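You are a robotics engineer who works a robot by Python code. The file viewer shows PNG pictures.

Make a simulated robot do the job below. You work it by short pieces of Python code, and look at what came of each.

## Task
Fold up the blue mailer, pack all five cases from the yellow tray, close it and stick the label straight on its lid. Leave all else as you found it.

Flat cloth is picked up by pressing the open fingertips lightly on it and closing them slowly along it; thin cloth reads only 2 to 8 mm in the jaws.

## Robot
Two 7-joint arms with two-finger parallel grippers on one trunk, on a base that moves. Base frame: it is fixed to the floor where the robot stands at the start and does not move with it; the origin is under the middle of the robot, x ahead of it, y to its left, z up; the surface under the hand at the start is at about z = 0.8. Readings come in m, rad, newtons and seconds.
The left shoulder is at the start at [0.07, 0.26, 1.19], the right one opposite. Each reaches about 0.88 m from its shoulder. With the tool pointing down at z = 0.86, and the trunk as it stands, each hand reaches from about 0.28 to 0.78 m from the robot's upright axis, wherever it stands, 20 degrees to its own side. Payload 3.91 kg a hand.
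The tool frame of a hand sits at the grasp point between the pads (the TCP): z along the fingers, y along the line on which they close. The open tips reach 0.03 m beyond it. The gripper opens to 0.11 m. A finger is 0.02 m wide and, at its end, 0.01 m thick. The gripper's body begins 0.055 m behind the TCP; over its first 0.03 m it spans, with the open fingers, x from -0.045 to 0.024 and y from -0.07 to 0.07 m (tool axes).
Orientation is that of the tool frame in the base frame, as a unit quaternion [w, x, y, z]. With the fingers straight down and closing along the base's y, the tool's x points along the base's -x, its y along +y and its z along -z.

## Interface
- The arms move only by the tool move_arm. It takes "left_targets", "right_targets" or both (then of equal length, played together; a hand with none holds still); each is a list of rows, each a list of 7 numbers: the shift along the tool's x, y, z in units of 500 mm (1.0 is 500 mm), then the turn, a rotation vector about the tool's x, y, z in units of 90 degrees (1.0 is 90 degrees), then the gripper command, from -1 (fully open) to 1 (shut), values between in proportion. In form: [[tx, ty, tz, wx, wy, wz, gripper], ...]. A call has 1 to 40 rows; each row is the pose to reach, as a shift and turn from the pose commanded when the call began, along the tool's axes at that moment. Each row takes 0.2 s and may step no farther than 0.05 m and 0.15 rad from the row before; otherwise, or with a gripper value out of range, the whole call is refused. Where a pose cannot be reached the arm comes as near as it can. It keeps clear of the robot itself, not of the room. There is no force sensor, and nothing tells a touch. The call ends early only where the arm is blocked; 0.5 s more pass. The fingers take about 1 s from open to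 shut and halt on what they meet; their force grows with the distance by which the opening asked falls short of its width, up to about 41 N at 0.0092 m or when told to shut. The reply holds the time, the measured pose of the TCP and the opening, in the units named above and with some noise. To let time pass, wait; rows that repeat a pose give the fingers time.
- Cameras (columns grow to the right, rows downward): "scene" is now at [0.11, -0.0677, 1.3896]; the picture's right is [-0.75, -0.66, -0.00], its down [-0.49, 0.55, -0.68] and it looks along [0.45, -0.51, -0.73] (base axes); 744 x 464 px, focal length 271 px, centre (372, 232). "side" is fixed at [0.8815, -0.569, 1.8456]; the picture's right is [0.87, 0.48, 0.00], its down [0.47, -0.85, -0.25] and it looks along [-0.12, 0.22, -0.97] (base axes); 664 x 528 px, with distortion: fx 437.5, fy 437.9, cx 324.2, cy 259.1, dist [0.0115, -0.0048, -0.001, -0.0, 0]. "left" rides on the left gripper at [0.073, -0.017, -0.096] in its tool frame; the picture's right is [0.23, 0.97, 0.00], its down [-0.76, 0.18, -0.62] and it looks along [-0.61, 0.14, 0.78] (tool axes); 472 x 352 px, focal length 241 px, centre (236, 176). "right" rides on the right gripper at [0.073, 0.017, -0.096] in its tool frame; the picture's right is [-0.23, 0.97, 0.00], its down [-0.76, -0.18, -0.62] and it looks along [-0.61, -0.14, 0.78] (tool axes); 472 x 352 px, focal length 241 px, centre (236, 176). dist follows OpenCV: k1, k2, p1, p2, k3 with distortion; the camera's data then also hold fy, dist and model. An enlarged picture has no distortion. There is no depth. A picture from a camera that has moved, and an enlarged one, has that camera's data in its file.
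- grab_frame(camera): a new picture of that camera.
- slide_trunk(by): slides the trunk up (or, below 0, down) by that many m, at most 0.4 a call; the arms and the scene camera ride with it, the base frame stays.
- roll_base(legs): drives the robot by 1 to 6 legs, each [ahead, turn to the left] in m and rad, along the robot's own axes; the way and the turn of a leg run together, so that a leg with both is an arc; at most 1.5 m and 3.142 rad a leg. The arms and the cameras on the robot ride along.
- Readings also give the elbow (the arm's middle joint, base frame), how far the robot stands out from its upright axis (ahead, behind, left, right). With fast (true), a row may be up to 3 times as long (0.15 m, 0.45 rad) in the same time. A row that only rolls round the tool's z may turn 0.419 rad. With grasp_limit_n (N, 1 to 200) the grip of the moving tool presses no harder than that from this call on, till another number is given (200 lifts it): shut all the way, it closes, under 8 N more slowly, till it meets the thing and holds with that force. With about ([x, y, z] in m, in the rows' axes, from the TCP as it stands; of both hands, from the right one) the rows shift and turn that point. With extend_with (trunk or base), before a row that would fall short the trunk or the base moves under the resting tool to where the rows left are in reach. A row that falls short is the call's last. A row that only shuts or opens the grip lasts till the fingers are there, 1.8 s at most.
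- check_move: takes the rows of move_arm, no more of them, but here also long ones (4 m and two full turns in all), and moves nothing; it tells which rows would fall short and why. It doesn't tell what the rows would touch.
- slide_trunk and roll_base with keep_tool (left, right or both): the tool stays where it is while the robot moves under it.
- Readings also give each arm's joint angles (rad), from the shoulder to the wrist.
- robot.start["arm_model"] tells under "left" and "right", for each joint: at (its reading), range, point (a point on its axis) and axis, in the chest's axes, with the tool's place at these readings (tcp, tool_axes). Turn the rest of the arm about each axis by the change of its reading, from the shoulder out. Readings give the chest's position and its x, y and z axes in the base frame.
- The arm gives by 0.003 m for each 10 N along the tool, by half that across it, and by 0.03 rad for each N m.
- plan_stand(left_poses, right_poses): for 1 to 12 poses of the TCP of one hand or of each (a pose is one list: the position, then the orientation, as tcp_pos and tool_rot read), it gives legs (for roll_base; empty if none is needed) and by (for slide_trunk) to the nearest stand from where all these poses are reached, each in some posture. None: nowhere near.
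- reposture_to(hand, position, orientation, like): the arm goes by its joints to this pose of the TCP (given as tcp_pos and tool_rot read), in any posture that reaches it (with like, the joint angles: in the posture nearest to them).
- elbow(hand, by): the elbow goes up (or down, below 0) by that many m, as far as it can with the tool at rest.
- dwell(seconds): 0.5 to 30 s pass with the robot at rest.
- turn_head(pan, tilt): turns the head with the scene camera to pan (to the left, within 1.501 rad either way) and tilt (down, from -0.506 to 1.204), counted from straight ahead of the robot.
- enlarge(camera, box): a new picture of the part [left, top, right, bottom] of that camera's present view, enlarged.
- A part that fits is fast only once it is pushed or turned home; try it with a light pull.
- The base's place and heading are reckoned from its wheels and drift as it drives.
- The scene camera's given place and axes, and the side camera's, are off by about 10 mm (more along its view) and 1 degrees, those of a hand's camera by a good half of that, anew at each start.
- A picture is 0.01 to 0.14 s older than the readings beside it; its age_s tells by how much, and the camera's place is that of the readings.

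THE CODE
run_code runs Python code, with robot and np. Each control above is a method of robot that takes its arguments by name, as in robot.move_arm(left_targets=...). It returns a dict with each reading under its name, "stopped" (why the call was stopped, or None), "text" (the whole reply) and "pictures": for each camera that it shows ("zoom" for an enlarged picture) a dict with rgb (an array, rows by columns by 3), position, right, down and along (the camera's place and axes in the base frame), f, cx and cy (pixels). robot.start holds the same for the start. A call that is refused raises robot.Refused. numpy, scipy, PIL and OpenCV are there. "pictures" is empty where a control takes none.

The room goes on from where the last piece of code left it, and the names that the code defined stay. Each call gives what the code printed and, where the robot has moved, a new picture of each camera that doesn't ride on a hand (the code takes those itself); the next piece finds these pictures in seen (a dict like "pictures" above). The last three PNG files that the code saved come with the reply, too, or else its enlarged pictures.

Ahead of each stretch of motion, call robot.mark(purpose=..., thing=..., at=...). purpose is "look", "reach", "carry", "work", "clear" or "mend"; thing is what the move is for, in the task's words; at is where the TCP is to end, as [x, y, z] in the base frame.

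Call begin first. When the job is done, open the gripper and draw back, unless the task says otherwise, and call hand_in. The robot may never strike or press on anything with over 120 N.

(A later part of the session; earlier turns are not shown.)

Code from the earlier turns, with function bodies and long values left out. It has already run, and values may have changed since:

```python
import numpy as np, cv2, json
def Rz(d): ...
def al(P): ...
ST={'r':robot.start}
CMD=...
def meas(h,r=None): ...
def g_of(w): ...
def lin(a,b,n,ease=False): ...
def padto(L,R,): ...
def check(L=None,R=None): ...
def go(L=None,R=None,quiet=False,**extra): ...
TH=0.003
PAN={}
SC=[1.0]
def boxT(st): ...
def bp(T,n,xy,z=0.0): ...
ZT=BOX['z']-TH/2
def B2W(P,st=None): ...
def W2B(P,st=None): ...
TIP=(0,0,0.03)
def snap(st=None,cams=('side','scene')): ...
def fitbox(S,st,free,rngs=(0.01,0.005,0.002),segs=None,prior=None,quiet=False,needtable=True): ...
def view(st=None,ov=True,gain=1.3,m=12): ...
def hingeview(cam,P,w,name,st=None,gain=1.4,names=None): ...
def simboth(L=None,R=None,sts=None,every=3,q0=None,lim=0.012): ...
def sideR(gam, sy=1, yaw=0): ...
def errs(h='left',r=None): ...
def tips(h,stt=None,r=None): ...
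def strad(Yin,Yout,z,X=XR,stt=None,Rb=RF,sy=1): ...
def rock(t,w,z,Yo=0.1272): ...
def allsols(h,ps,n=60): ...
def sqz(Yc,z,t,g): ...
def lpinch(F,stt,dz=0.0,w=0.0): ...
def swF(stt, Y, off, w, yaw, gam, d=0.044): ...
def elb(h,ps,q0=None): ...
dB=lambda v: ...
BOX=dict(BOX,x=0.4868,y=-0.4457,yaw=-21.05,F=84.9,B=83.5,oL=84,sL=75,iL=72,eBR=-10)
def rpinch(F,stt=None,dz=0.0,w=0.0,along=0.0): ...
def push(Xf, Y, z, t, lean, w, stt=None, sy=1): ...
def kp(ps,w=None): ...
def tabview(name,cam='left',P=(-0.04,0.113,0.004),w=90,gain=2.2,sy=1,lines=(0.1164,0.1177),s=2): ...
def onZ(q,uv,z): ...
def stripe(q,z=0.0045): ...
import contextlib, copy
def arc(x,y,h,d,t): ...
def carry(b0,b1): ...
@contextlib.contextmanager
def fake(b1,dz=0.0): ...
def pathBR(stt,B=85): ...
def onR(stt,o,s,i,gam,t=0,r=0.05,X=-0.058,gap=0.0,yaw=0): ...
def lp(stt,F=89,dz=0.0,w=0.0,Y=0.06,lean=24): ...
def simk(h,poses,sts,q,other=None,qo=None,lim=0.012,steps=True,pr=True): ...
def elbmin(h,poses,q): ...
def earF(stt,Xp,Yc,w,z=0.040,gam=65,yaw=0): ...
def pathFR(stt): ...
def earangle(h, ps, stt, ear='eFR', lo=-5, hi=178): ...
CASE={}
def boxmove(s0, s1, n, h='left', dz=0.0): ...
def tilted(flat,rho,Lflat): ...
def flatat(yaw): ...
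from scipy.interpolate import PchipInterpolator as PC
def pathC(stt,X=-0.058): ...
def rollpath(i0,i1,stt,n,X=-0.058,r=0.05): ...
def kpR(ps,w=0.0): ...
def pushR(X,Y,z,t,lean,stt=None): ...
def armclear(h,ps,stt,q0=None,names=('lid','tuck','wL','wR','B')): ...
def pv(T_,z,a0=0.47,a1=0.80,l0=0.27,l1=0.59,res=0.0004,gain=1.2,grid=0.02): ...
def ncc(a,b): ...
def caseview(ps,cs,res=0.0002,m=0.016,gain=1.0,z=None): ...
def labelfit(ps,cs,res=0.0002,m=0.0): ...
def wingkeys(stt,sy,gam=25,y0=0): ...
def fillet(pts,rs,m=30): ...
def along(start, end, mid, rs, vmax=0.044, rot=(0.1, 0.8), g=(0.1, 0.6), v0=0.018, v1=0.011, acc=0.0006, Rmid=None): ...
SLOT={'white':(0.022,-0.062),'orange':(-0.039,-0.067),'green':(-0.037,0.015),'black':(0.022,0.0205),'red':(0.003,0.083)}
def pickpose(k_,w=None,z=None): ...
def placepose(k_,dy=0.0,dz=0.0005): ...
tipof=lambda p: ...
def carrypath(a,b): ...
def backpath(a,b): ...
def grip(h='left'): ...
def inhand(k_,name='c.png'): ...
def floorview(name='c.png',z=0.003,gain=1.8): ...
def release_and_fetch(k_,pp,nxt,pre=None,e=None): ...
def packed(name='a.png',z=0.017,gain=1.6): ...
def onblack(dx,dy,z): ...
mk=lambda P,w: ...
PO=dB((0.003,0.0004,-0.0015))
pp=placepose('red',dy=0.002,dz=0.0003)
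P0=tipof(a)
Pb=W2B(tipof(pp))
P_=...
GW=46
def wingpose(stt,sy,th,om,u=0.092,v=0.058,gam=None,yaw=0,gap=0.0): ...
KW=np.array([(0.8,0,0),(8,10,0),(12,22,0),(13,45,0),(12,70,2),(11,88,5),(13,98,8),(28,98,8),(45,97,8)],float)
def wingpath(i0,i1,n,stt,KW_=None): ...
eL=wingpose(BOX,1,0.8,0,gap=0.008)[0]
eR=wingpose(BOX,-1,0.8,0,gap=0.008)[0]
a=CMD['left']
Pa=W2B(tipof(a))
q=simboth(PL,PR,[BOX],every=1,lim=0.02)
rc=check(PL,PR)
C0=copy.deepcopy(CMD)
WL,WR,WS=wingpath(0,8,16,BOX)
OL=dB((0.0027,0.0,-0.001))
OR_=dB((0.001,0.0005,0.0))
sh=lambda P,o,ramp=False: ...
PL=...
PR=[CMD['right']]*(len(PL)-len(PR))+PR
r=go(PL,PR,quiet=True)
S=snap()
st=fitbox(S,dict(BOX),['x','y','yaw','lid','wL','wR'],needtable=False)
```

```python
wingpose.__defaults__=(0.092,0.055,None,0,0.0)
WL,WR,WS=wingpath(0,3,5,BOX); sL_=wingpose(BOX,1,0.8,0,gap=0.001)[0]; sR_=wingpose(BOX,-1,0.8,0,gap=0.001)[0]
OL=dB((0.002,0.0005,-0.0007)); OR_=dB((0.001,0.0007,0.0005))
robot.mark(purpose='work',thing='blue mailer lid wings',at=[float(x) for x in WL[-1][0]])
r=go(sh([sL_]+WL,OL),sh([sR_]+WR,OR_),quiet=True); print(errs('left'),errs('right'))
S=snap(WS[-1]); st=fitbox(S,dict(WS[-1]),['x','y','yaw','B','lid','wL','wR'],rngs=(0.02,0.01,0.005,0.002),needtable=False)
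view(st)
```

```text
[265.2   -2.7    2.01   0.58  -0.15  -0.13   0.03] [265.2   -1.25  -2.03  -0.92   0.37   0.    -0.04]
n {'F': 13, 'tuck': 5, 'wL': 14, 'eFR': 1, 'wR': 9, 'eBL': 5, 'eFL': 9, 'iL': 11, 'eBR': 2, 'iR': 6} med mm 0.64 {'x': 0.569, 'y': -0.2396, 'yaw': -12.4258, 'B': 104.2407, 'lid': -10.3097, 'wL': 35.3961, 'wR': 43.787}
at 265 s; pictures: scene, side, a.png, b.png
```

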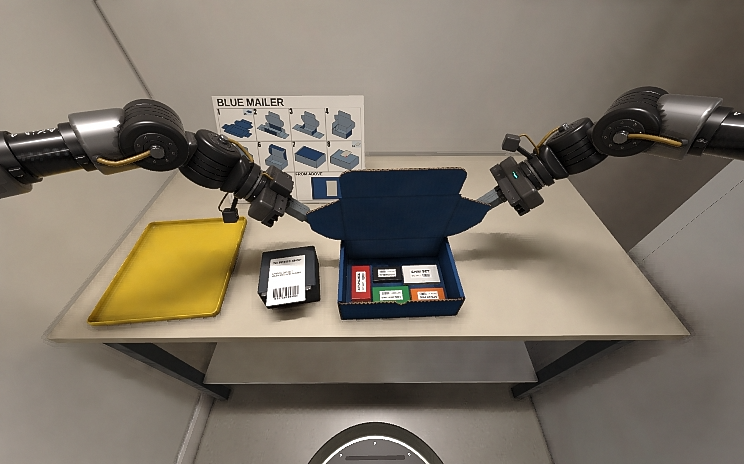

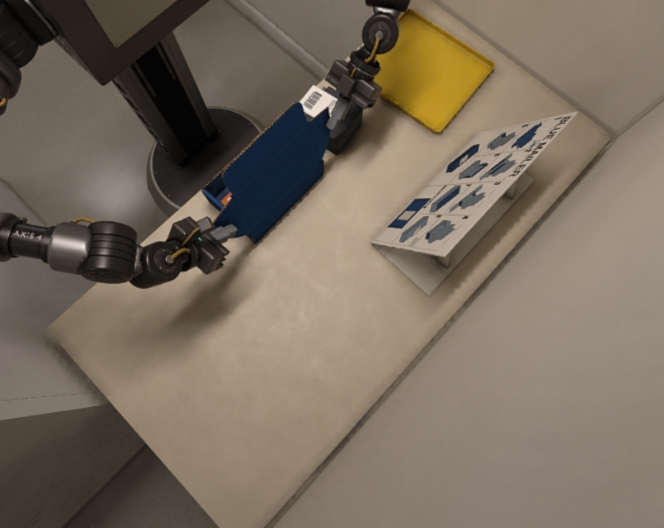

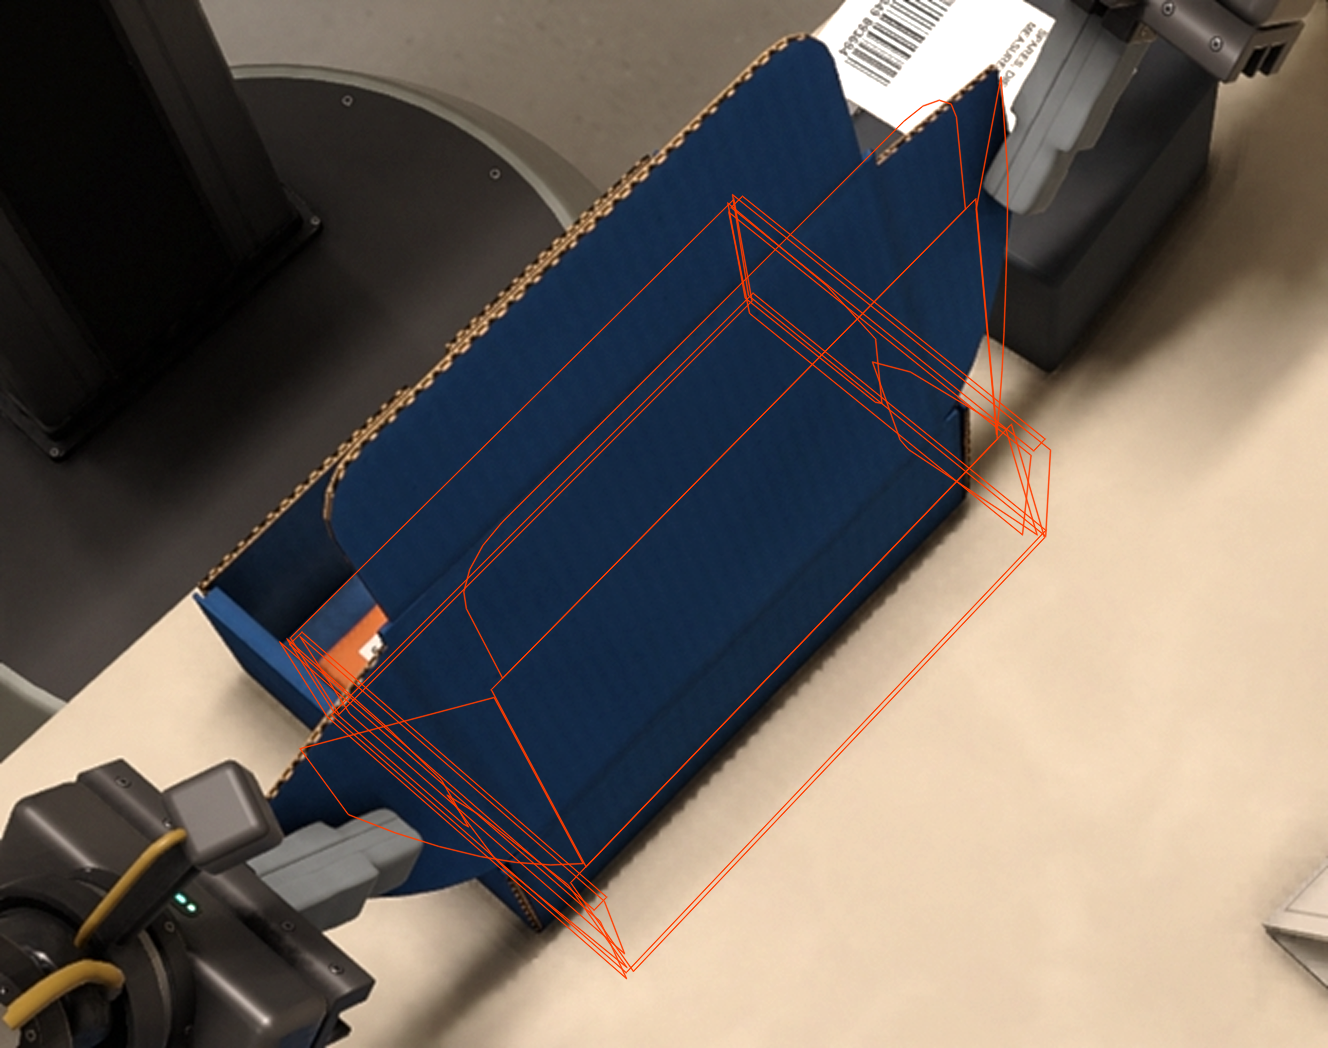

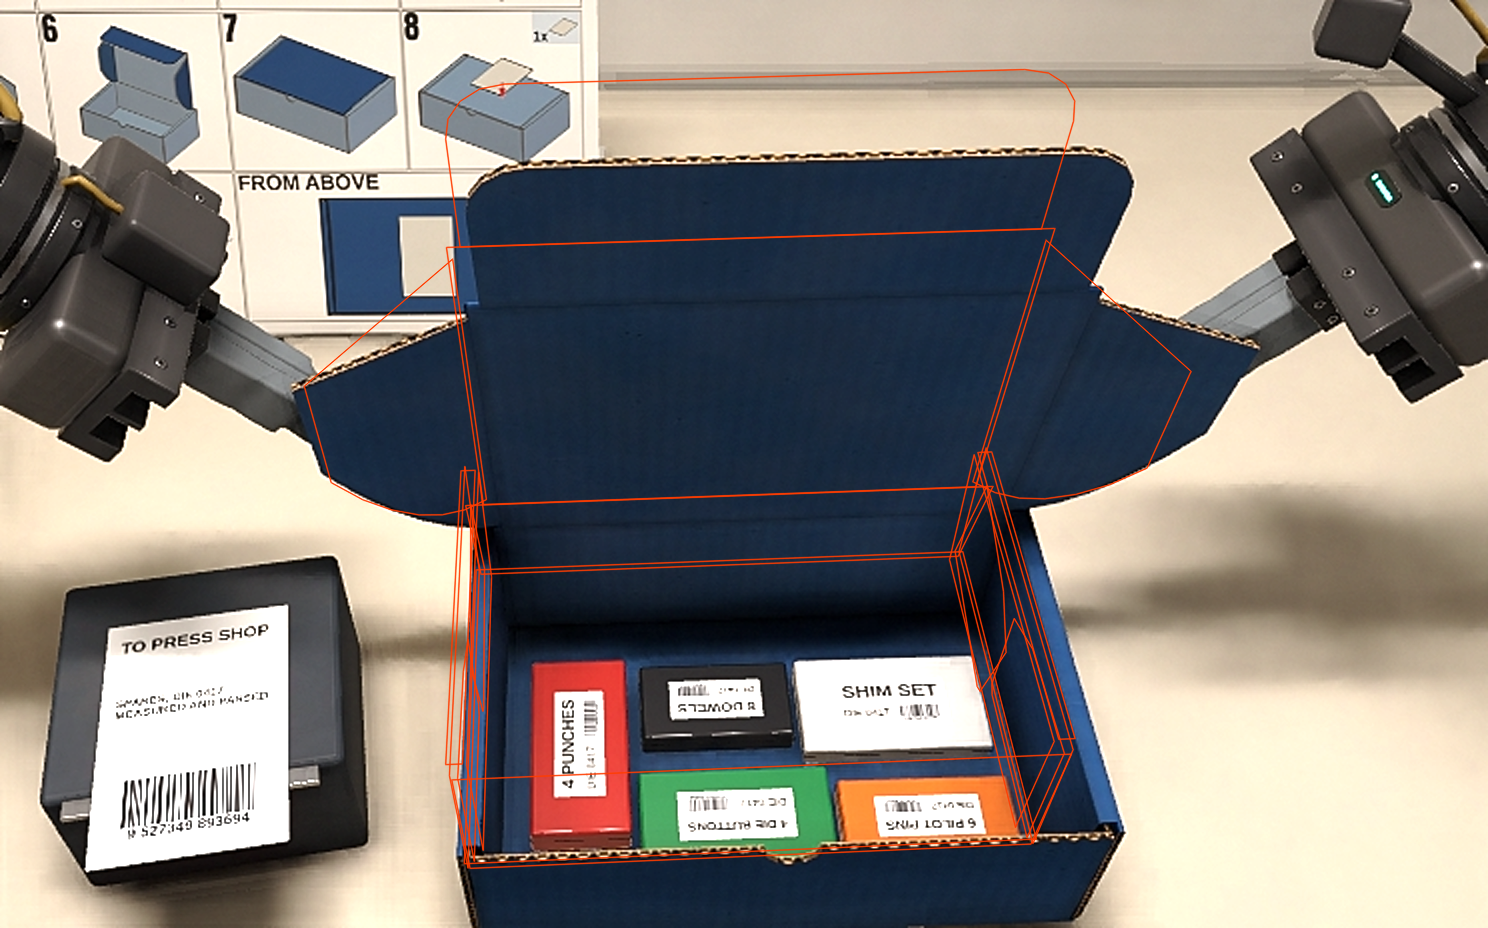

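```python
o=B2W((-0.03,-0.003,0)); g0=dict(BOX,x=o[0],y=o[1],B=89,lid=12,wL=10,wR=10)
S=snap(g0); st=fitbox(S,g0,['x','y','yaw','B','lid','wL','wR'],rngs=(0.015,0.01,0.005,0.002),needtable=False)
st=fitbox(S,st,['x','y','yaw','B','F','lid','wL','wR','pitch','z'],rngs=(0.004,0.002),needtable=False)
print(np.round(W2B([st['x'],st['y'],st['z']]),4),np.round(al(np.array([st['x'],st['y']])),3))
T=boxT(st)
for h,n,up in(('left','wL',-1),('right','wR',1)):
    p,R=meas(h); s_=-np.sign((Rz(-st['yaw'])@R)[0,1]); P=p+R@np.array([up*0.009,s_*0.009,0.029]); print(h,np.round((P-T[n][1])@T[n][0]/SC[0]-[0.1592,-up*0.1138,0],4))
view(st)
```

```text
n {'F': 42, 'tuck': 55, 'wL': 31, 'wR': 27, 'iR': 4, 'eFL': 5} med mm 0.35 {'x': 0.532, 'y': -0.2397, 'yaw': -13.1657, 'B': 90.87, 'lid': 10.1335, 'wL': 10.2759, 'wR': 2.4369}
n {'F': 44, 'tuck': 54, 'wL': 31, 'iL': 1, 'wR': 26, 'iR': 6, 'eFL': 3} med mm 0.22 {'x': 0.5288, 'y': -0.2392, 'yaw': -12.9358, 'B': 87.2414, 'F': 93.1257, 'lid': 12.672, 'wL': 9.7165, 'wR': 3.256, 'pitch': -1.1348, 'z': 0.8003}
[-0.0318 -0.0056  0.    ] [ 0.572 -0.099]
left [ 0.0871  0.05   -0.0023]
right [ 0.0853 -0.0336 -0.0045]
at 265 s; pictures: a.png, b.png
```

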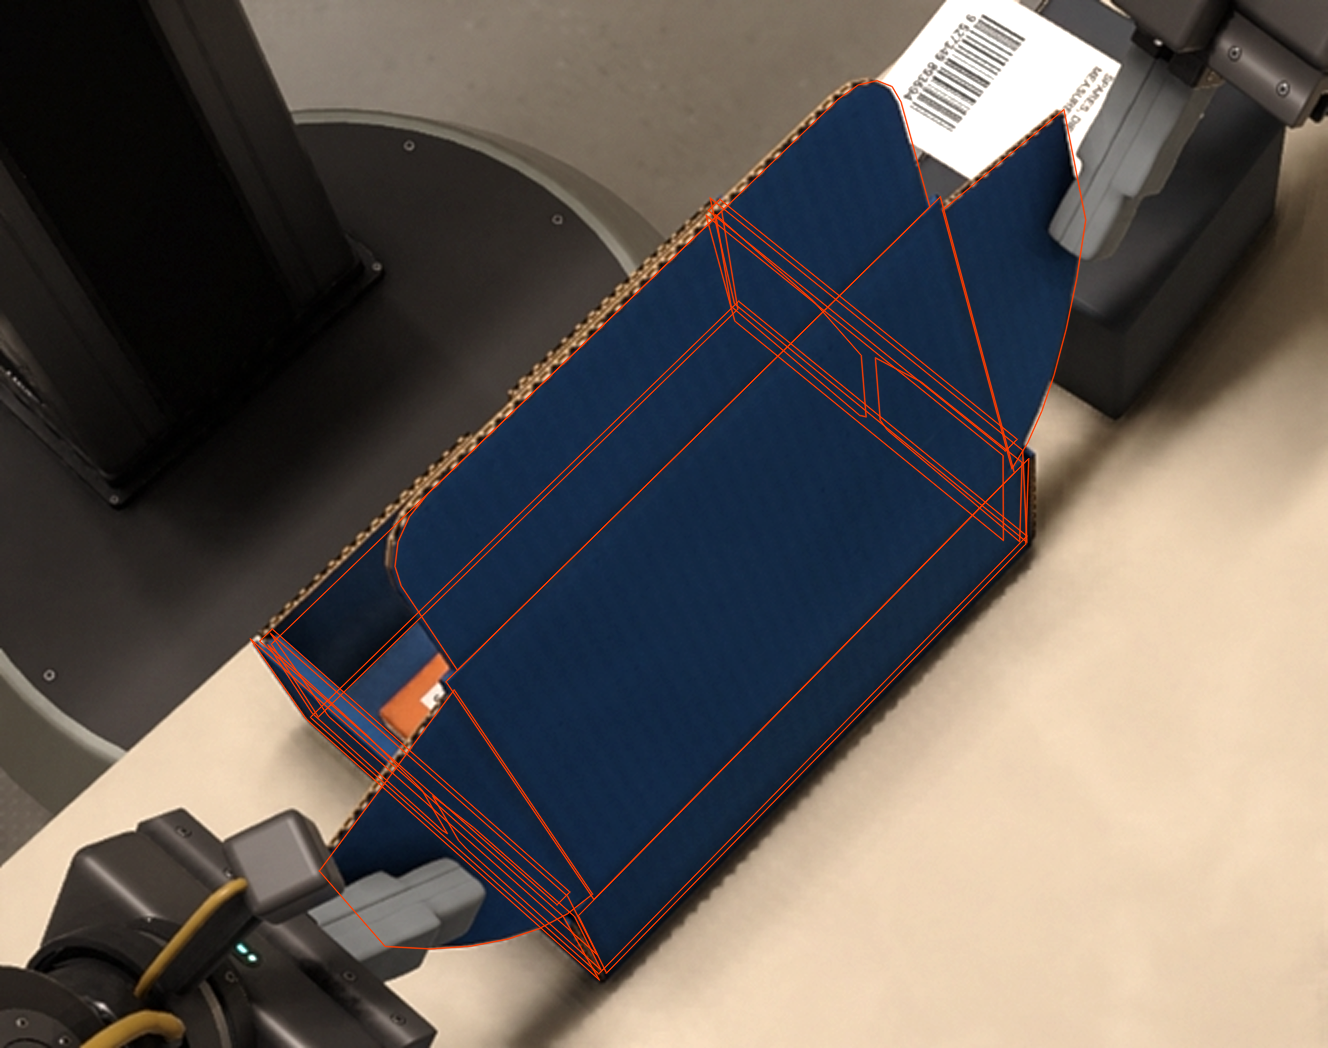

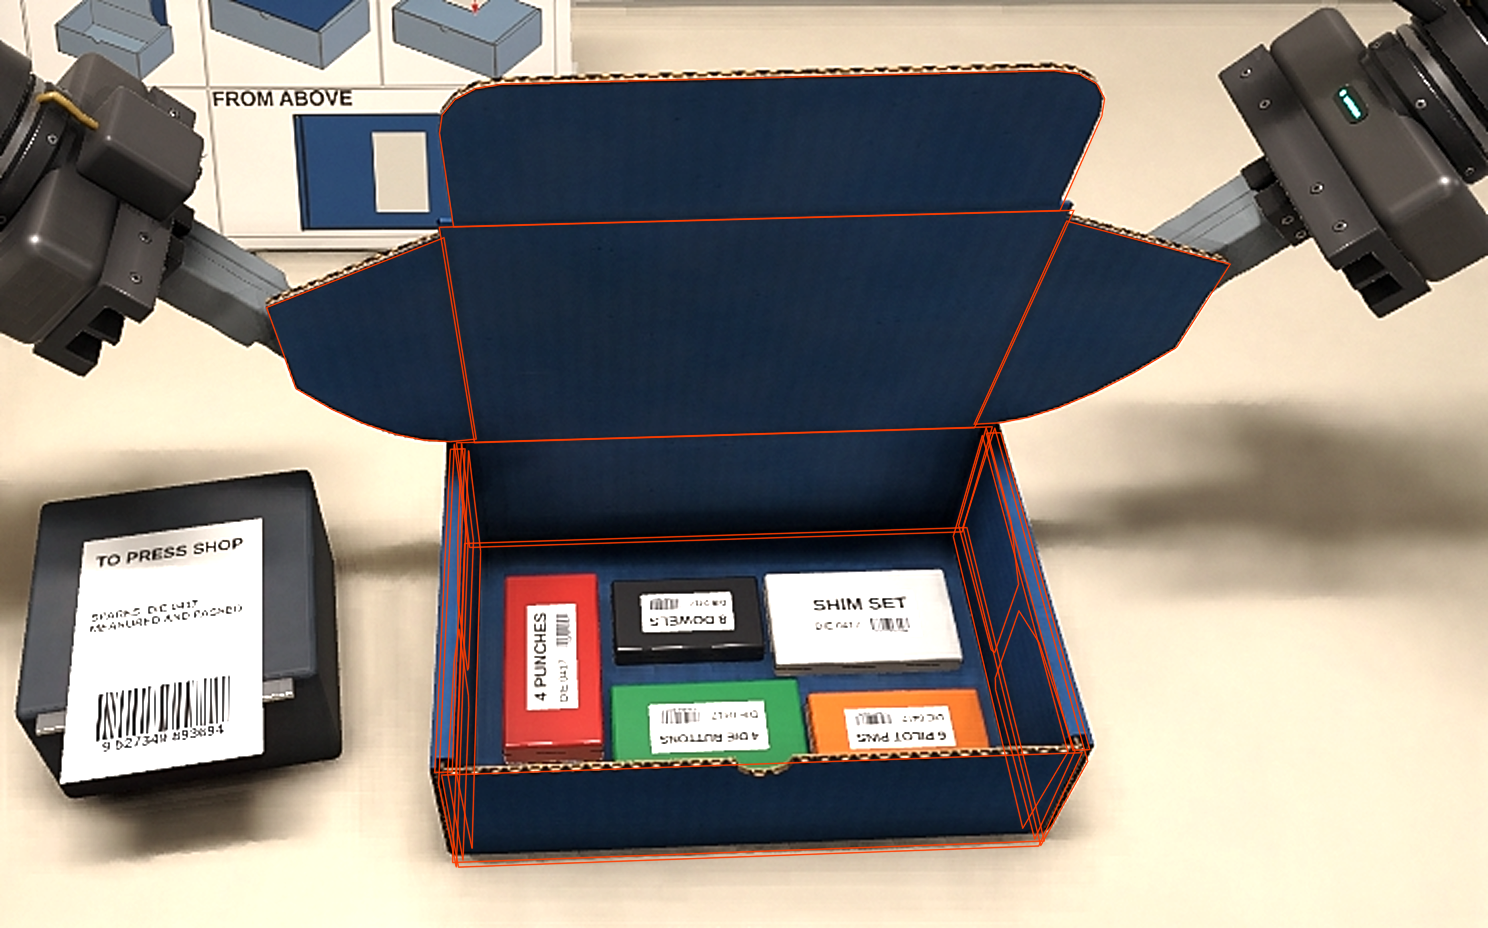

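```python
st=fitbox(S,dict(st,F=89,pitch=0,z=BOX['z']),['x','y','yaw','B','lid','wL','wR'],rngs=(0.004,0.002),needtable=False)
BOX.update(x=st['x'],y=st['y'],yaw=st['yaw'],B=87.5,lid=1.5,wL=1,wR=0)
print(np.round(W2B(tipof(meas('left'))),4),np.round(W2B(tipof(meas('right'))),4))
def wgrip(stt,sy,om,w=0.0,u=0.090,v=0.043,gam=48,th=None):
    n='wL' if sy>0 else 'wR'; s2=dict(stt,**{n:om}); 
    if th is not None: s2['lid']=th
    T=boxT(s2); P=bp(T,n,(0.1592+u,sy*(0.1138+v)))[0]; Rw=T[n][0]; g=np.radians(gam)
    z=-(np.sin(g)*Rw[:,0]+np.cos(g)*sy*Rw[:,1]); x=np.cos(g)*Rw[:,0]-np.sin(g)*sy*Rw[:,1]
    if sy>0: x=-x
    R=np.c_[x,np.cross(z,x),z]; return [P-R@TIP,R,g_of(w)]
def shifted(stt,dx,dy=0,dyaw=0,**kw):
    o=B2W((dx,dy,0),stt); return dict(stt,x=o[0],y=o[1],yaw=stt['yaw']+dyaw,**kw)
for dx in(0.0,0.03):
  for h,sy in(('left',1),('right',-1)):
    sts=[shifted(BOX,dx*om/60,wL=om,wR=om) for om in(0,20,40,60)]
    print(dx,h); simk(h,[wgrip(s,sy,s['wL']) for s in sts],sts,np.array(ST['r'][h+'_joint angles']),lim=0.02)
```

```text
n {'F': 29, 'tuck': 50, 'wL': 31, 'wR': 27, 'iR': 6, 'eFL': 3} med mm 0.24 {'x': 0.5312, 'y': -0.2399, 'yaw': -12.8966, 'B': 90.3846, 'lid': 10.5972, 'wL': 9.4314, 'wR': 3.1704}
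[0.0673 0.1699 0.1572] [ 0.0764 -0.1533  0.157 ]
0.0 left
0 q[ 1.7  0.7 -1.7  1.7 -0.8  0.4  1.2] elb[0.48 0.43] z1.22 wall 0.053 env 0.092 low 0.163 {'f+:wL': -1.5, 'f-:wL': -1.5}
1 q[ 1.7  0.8 -1.7  2.  -0.8  0.   1.6] elb[0.46 0.45] z1.21 wall 0.047 env 0.092 low 0.163 {'f+:wL': -1.5, 'f-:wL': -1.5}
2 q[ 1.7  0.7 -1.7  2.2 -0.9 -0.4  2.1] elb[0.47 0.43] z1.22 wall 0.037 env 0.094 low 0.163 {'f+:wL': -1.5, 'f-:wL': -1.5}
3 q[ 1.8  0.5 -1.8  2.3 -1.1 -0.6  2.8] elb[0.51 0.35] z1.26 wall 0.006 env 0.097 low 0.164 {'f+:wL': -1.5, 'f-:wL': -1.5}
0.0 right
0 q[ 1.8  0.8 -1.9  1.6 -0.8  0.6 -2.1] elb[ 0.45 -0.56] z1.24 wall -0.640 env 0.333 low 0.163 {'f+:wR': -1.5, 'f-:wR': -1.5}
1 q[ 1.7  0.9 -1.8  1.9 -0.7  0.3 -1.7] elb[ 0.41 -0.6 ] z1.22 wall -0.677 env 0.343 low 0.163 {'f+:wR': -1.5, 'f-:wR': -1.5}
2 q[ 1.7  1.  -1.8  2.1 -0.7 -0.1 -1.3] elb[ 0.41 -0.6 ] z1.22 wall -0.683 env 0.336 low 0.163 {'f+:wR': -1.5, 'f-:wR': -1.5}
3 q[ 1.8  0.8 -1.8  2.3 -0.9 -0.5 -0.8] elb[ 0.44 -0.57] z1.24 wall -0.649 env 0.325 low 0.164 {'f+:wR': -1.5, 'f-:wR': -1.5}
0.03 left
0 q[ 1.7  0.7 -1.7  1.7 -0.8  0.4  1.2] elb[0.48 0.43] z1.22 wall 0.053 env 0.092 low 0.163 {'f+:wL': -1.5, 'f-:wL': -1.5}
1 q[ 1.7  0.7 -1.7  1.9 -0.8  0.   1.6] elb[0.46 0.44] z1.21 wall 0.047 env 0.093 low 0.163 {'f+:wL': -1.5, 'f-:wL': -1.5}
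2 q[ 1.7  0.7 -1.7  2.1 -0.8 -0.3  2. ] elb[0.48 0.43] z1.22 wall 0.038 env 0.094 low 0.163 {'f+:wL': -1.5, 'f-:wL': -1.5}
3 q[ 1.8  0.5 -1.8  2.2 -1.1 -0.6  2.7] elb[0.51 0.36] z1.25 wall 0.007 env 0.099 low 0.164 {'f+:wL': -1.5, 'f-:wL': -1.5}
0.03 right
0 q[ 1.8  0.8 -1.9  1.6 -0.8  0.6 -2.1] elb[ 0.45 -0.56] z1.24 wall -0.640 env 0.333 low 0.163 {'f+:wR': -1.5, 'f-:wR': -1.5}
1 q[ 1.7  0.9 -1.8  1.9 -0.7  0.3 -1.8] elb[ 0.42 -0.59] z1.23 wall -0.672 env 0.336 low 0.163 {'f+:wR': -1.5, 'f-:wR': -1.5}
2 q[ 1.7  0.9 -1.8  2.1 -0.7 -0.1 -1.4] elb[ 0.41 -0.6 ] z1.22 wall -0.676 env 0.336 low 0.163 {'f+:wR': -1.5, 'f-:wR': -1.5}
3 q[ 1.8  0.8 -1.8  2.2 -0.9 -0.4 -0.9] elb[ 0.44 -0.56] z1.24 wall -0.644 env 0.328 low 0.164 {'f+:wR': -1.5, 'f-:wR': -1.5}
at 265 s; pictures: none, as the robot has not moved
```

```python
def wout(sy,d,w,dx=0.0):
    p=wgrip(BOX,sy,0,w); p[0]=p[0]+dB((dx,sy*d,0)); return p
L1=wout(1,0.030,0,0.001); L2=wout(1,0.048,0); R1=wout(-1,0.026,0,0.004); R2=wout(-1,0.048,0)
print(np.round(W2B(tipof(L2)),4),np.round(W2B(tipof(R2)),4))
PL=sh(lin(CMD['left'],L1,2)+[L2,wout(1,0.048,0.036)],OL); PR=sh(lin(CMD['right'],R1,2)+[R2,wout(-1,0.048,0.036)],OR_)
robot.mark(purpose='mend',thing='blue mailer lid wings',at=[float(x) for x in L2[0]])
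r=go(PL,PR,quiet=True); print(errs('left'),errs('right'),r['left_gripper_width'],r['right_gripper_width'])
S=snap(); st=fitbox(S,dict(BOX,lid=3),['x','y','yaw','B','lid','wL','wR'],rngs=(0.012,0.006,0.003,0.002),needtable=False)
T=boxT(st)
for h,n in(('left','wL'),('right','wR')): print(h,np.round((tipof(meas(h))-T[n][1])@T[n][0]/SC[0]-[0.1592,0.1138*(1 if n=='wL' else -1),0],4))
hingeview('side',B2W((0.03,0,0.1)),230,'b.png',st,1.4,['base','wL','wR'])
```

```text
[0.0864 0.2051 0.1696] [ 0.0864 -0.2051  0.1696]
[266.5   -1.81   2.32  -0.41  -0.31  -0.1   -0.07] [266.5   -0.26  -1.02  -1.51   0.11  -0.17  -0.1 ] 0.0358 0.036
n {'F': 45, 'tuck': 56, 'eFL': 4, 'wL': 36, 'iL': 3, 'eBR': 1, 'eFR': 1, 'wR': 35, 'iR': 8} med mm 0.28 {'x': 0.5309, 'y': -0.2398, 'yaw': -12.9383, 'B': 90.0685, 'lid': 3.0962, 'wL': 1.8679, 'wR': 0.7717}
left [ 0.0885  0.0934 -0.0134]
right [ 0.0885 -0.0909 -0.0125]
at 267 s; pictures: scene, side, b.png
```

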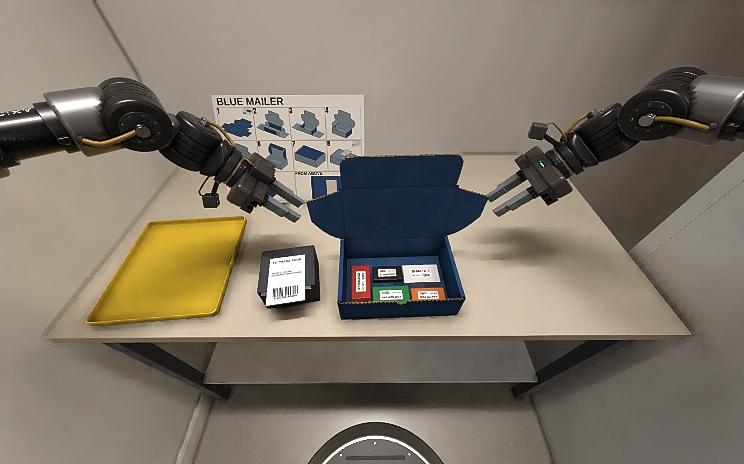

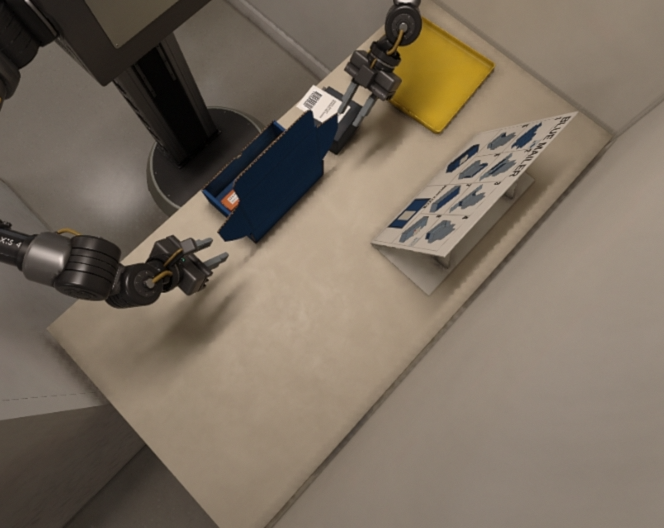

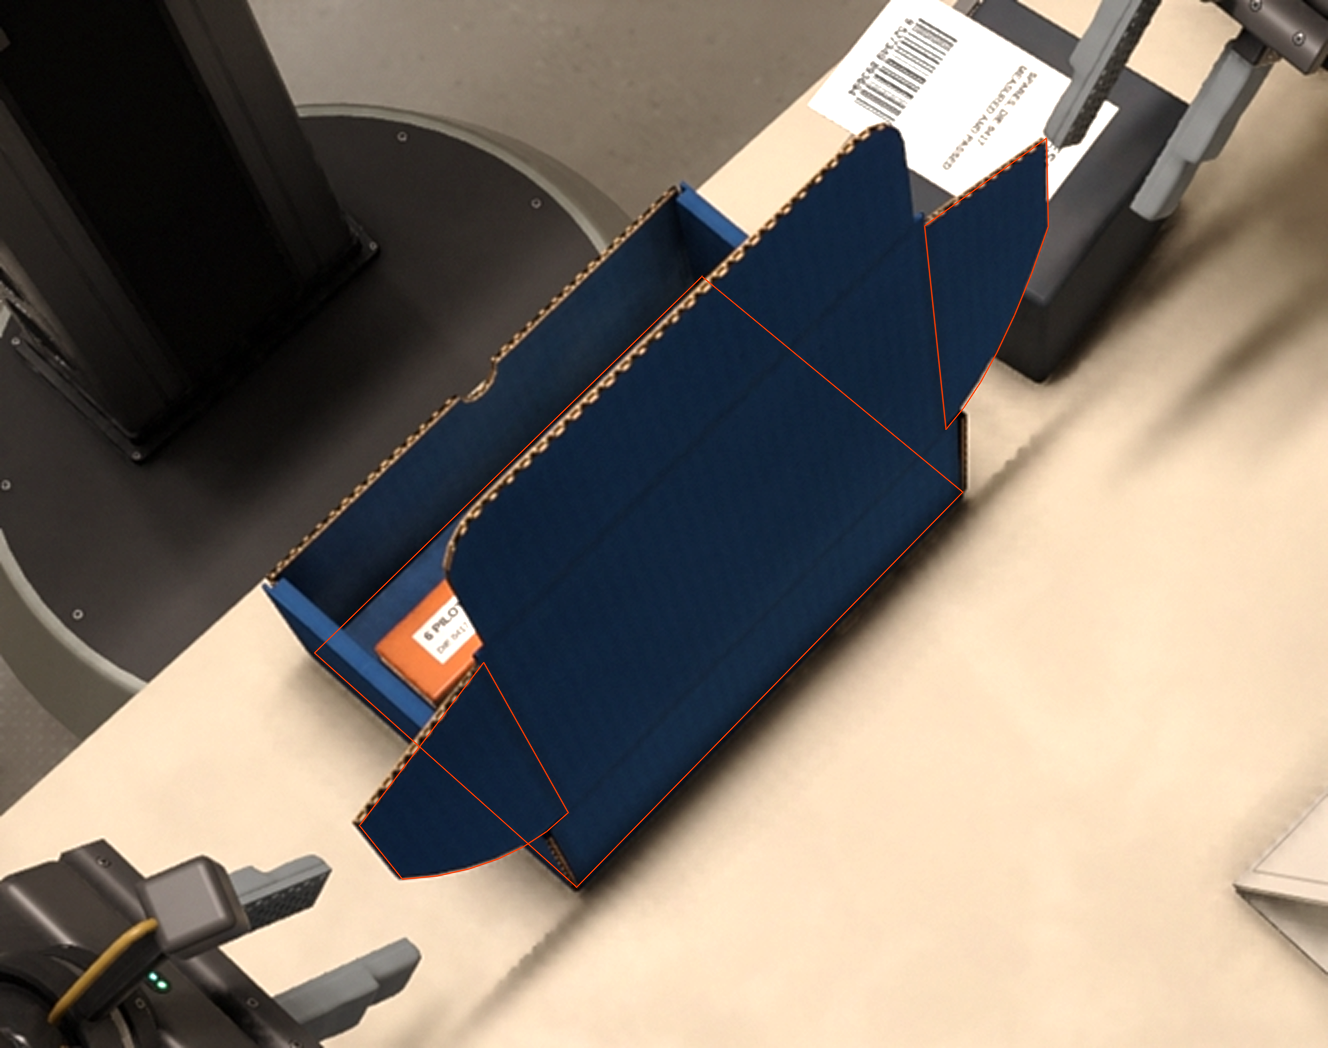

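```python
import inspect
BOX.update(st)
view(BOX,m=40)
```

```text
at 267 s; pictures: a.png, b.png
```

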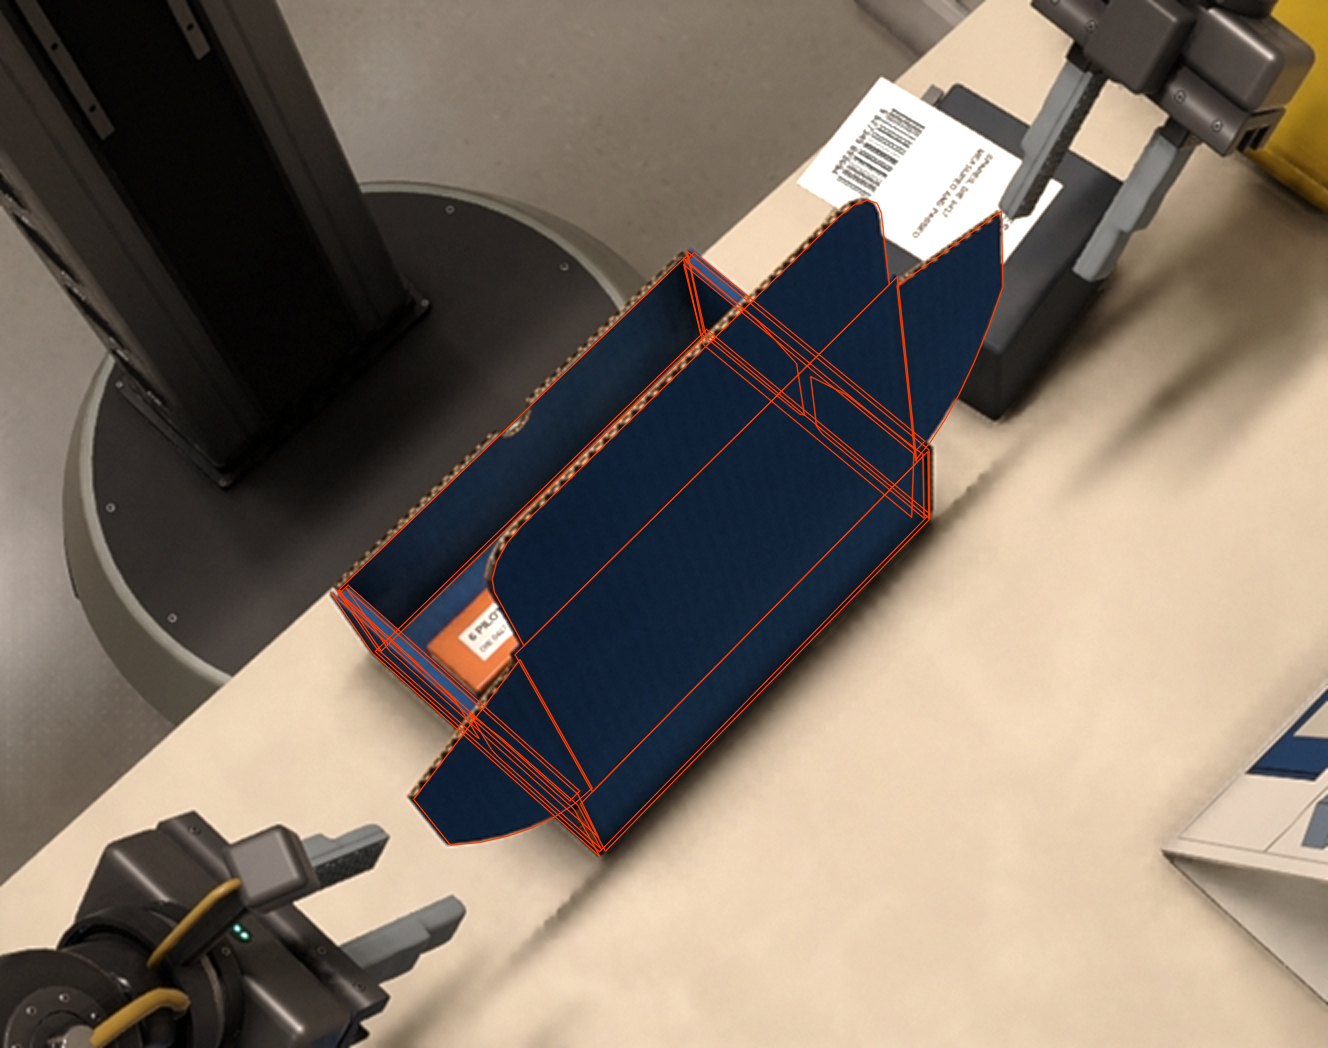

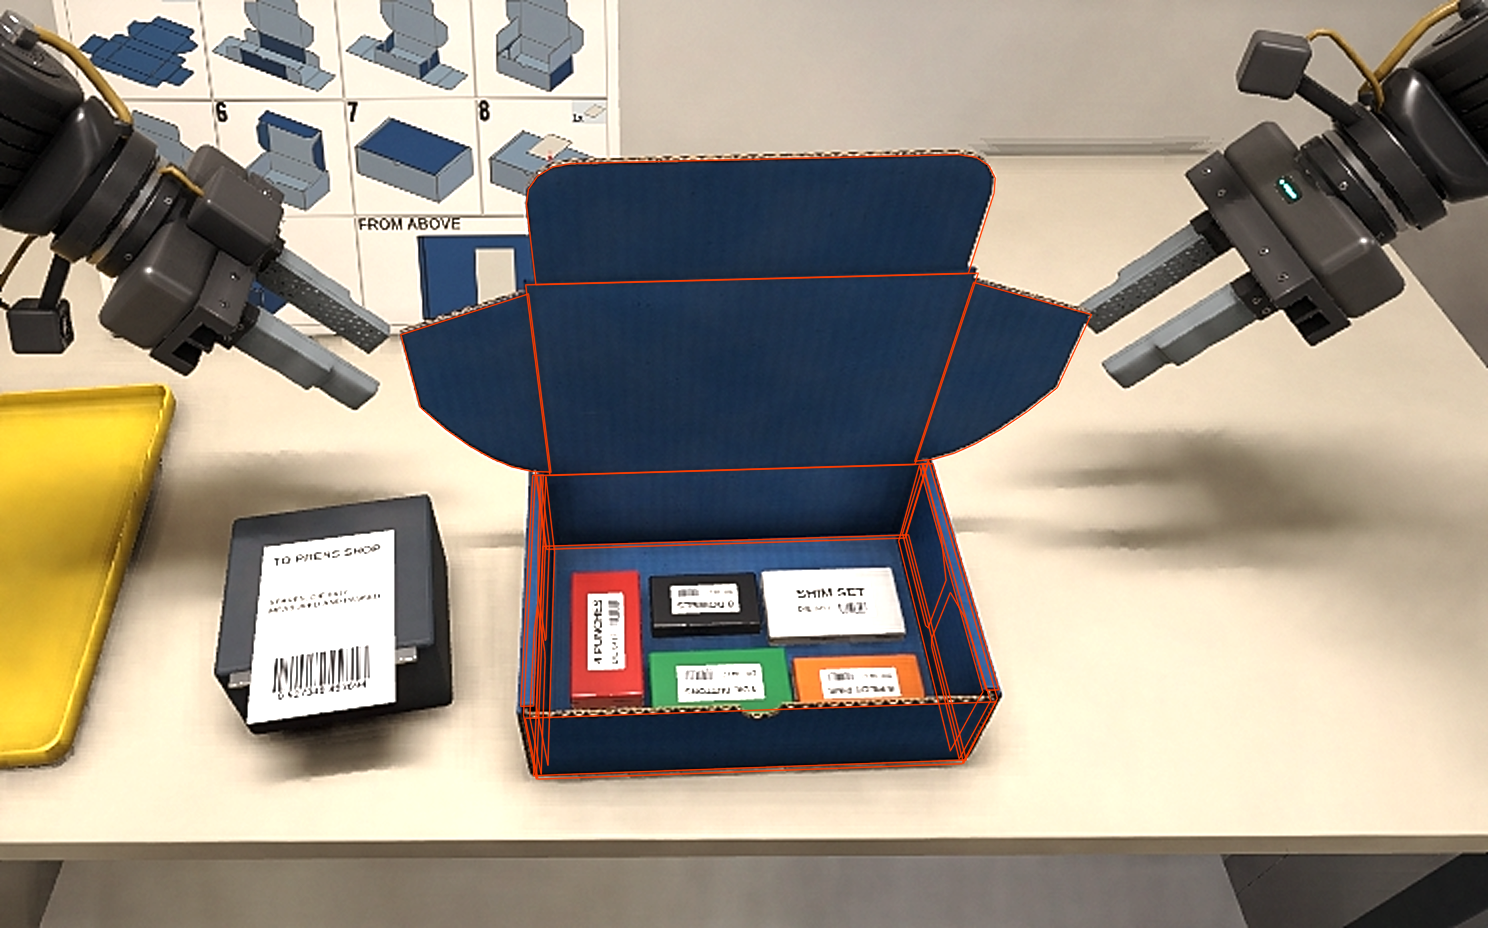

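```python
for h in CMD: print(h,tips(h,BOX),errs(h),np.round(ST['r'][h+'_joint angles'],2))
print(OL,OR_,GW)
T=boxT(BOX)
for n,sy in(('wL',1),('wR',-1)):
    print(n,np.round(W2B(bp(T,n,PAN[n]['poly'])),4)[::2])
gl=wgrip(BOX,1,BOX['wL'],0.036); gr=wgrip(BOX,-1,BOX['wR'],0.036)
gl[0]=gl[0]+OL; gr[0]=gr[0]+OR_
print(W2B(tipof(gl)),W2B(tipof(gr)))
def inpath(h,g,sy):
    s=CMD[h]; a=W2B(tipof(s)); b=W2B(tipof(g))
    mid=B2W((b[0]+0.002,a[1]-sy*0.016,a[2]+0.0005))
    return along(s,g,[mid],[0.012],vmax=0.018,v0=0.010,v1=0.008,rot=(0,0.8))
Lp=inpath('left',gl,1); Rp=inpath('right',gr,-1); print(len(Lp),len(Rp))
Lp,Rp=padto(Lp,Rp)
simboth(Lp,Rp,[BOX],every=1,lim=0.02)
```

```text
left (array([0.1047, 0.2079, 0.1684]), array([0.0689, 0.208 , 0.1689])) [266.5   -1.81   2.32  -0.41  -0.31  -0.1   -0.07] [ 1.71  0.78 -1.78  1.7  -0.79  0.48  1.14]
right (array([ 0.1057, -0.2053,  0.1684]), array([ 0.0697, -0.2052,  0.1689])) [266.5   -0.26  -1.02  -1.51   0.12  -0.17  -0.1 ] [ 1.81  0.86 -1.97  1.54 -0.81  0.71 -2.24]
[ 0.0021  0.0001 -0.0007] [0.0011 0.0005 0.0005] 46
wL [[0.0812 0.114  0.0829]
 [0.072  0.183  0.208 ]
 [0.0767 0.1718 0.1293]
 [0.0792 0.1483 0.0993]
 [0.0807 0.1257 0.0846]]
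wR [[ 0.0809 -0.1257  0.0846]
 [ 0.0798 -0.1483  0.0993]
 [ 0.0778 -0.1718  0.1293]
 [ 0.0733 -0.183   0.208 ]
 [ 0.0812 -0.114   0.0829]]
[0.077  0.1576 0.1688] [ 0.0768 -0.1564  0.1701]
4 4
0  hh 0.373  l q[ 1.7  0.8 -1.8  1.7 -0.8  0.4  1.2] {'f-:wL': 8.9} r q[ 1.8  0.9 -1.9  1.6 -0.8  0.7 -2.2] WALL -0.659 {'f-:wR': 9.9}
1  hh 0.343  l q[ 1.7  0.8 -1.8  1.8 -0.8  0.3  1.2] {'f-:wL': 12.0} r q[ 1.8  0.9 -1.9  1.7 -0.8  0.6 -2.2] WALL -0.662 {'f+:wR': 19.2, 'f-:wR': 13.3}
2  hh 0.316  l q[ 1.7  0.7 -1.8  1.8 -0.7  0.3  1.2] {'f+:wL': 19.3, 'f-:wL': 13.7} r q[ 1.8  0.9 -1.9  1.7 -0.7  0.5 -2.1] WALL -0.660 {'f+:wR': 18.2, 'f-:wR': 14.8}
3  hh 0.298  l q[ 1.7  0.7 -1.7  1.8 -0.7  0.3  1.3] {'f+:wL': 18.5, 'f-:wL': 14.5} r q[ 1.8  0.9 -1.9  1.7 -0.7  0.5 -2.1] WALL -0.657 {'f+:wR': 17.5, 'f-:wR': 15.5}
at 267 s; pictures: none, as the robot has not moved
```

```python
robot.mark(purpose='reach',thing='side wings of the blue mailer lid',at=list(map(float,gr[0])))
Lp[-1]=[Lp[-1][0],Lp[-1][1],g_of(0.026)]; Rp[-1]=[Rp[-1][0],Rp[-1][1],g_of(0.026)]
go(Lp+[[gl[0],gl[1],1.0]],Rp+[[gr[0],gr[1],1.0]])
for h in CMD: print(h,tips(h,BOX),errs(h),ST['r'][h+'_gripper_width'])
S=snap(BOX); st=fitbox(S,BOX,['x','y','yaw','B','lid','wL','wR'],needtable=False)
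view(st,m=40)
```

```text
t 268.4 stopped None chest [0.0811, -0.0712, 1.1926] out [0.611, 0.284, 0.563, 0.608]
left p [ 0.6418 -0.081   0.9917] err mm [-2.1  2.5  0.4] rot [-0.2  0.   0. ] w 0.0021 q [ 1.68  0.73 -1.75  1.83 -0.73  0.27  1.25] elbow(a,l,z) [0.464 0.439] 1.2168
right p [ 0.5636 -0.4277  0.992 ] err mm [-1.2  1.  -0.6] rot [ 0.2 -0.3 -0.3] w 0.0019 q [ 1.77  0.87 -1.9   1.71 -0.74  0.52 -2.13] elbow(a,l,z) [ 0.432 -0.576] 1.2342
left (array([0.0755, 0.1595, 0.1693]), array([0.0734, 0.1595, 0.1692])) [268.4   -2.56   1.95   0.38  -0.18   0.     0.  ] 0.0021
right (array([ 0.0766, -0.1556,  0.1696]), array([ 0.0747, -0.1556,  0.1695])) [268.4   -1.35   0.68  -0.58   0.23  -0.23  -0.31] 0.0019
n {'F': 45, 'tuck': 56, 'eFL': 5, 'wL': 21, 'iL': 2, 'eFR': 1, 'wR': 22, 'iR': 6} med mm 0.22 {'x': 0.5308, 'y': -0.2395, 'yaw': -12.9256, 'B': 90.4992, 'lid': 3.2361, 'wL': 1.148, 'wR': 0.2488}
at 268 s; pictures: scene, side, a.png, b.png
```

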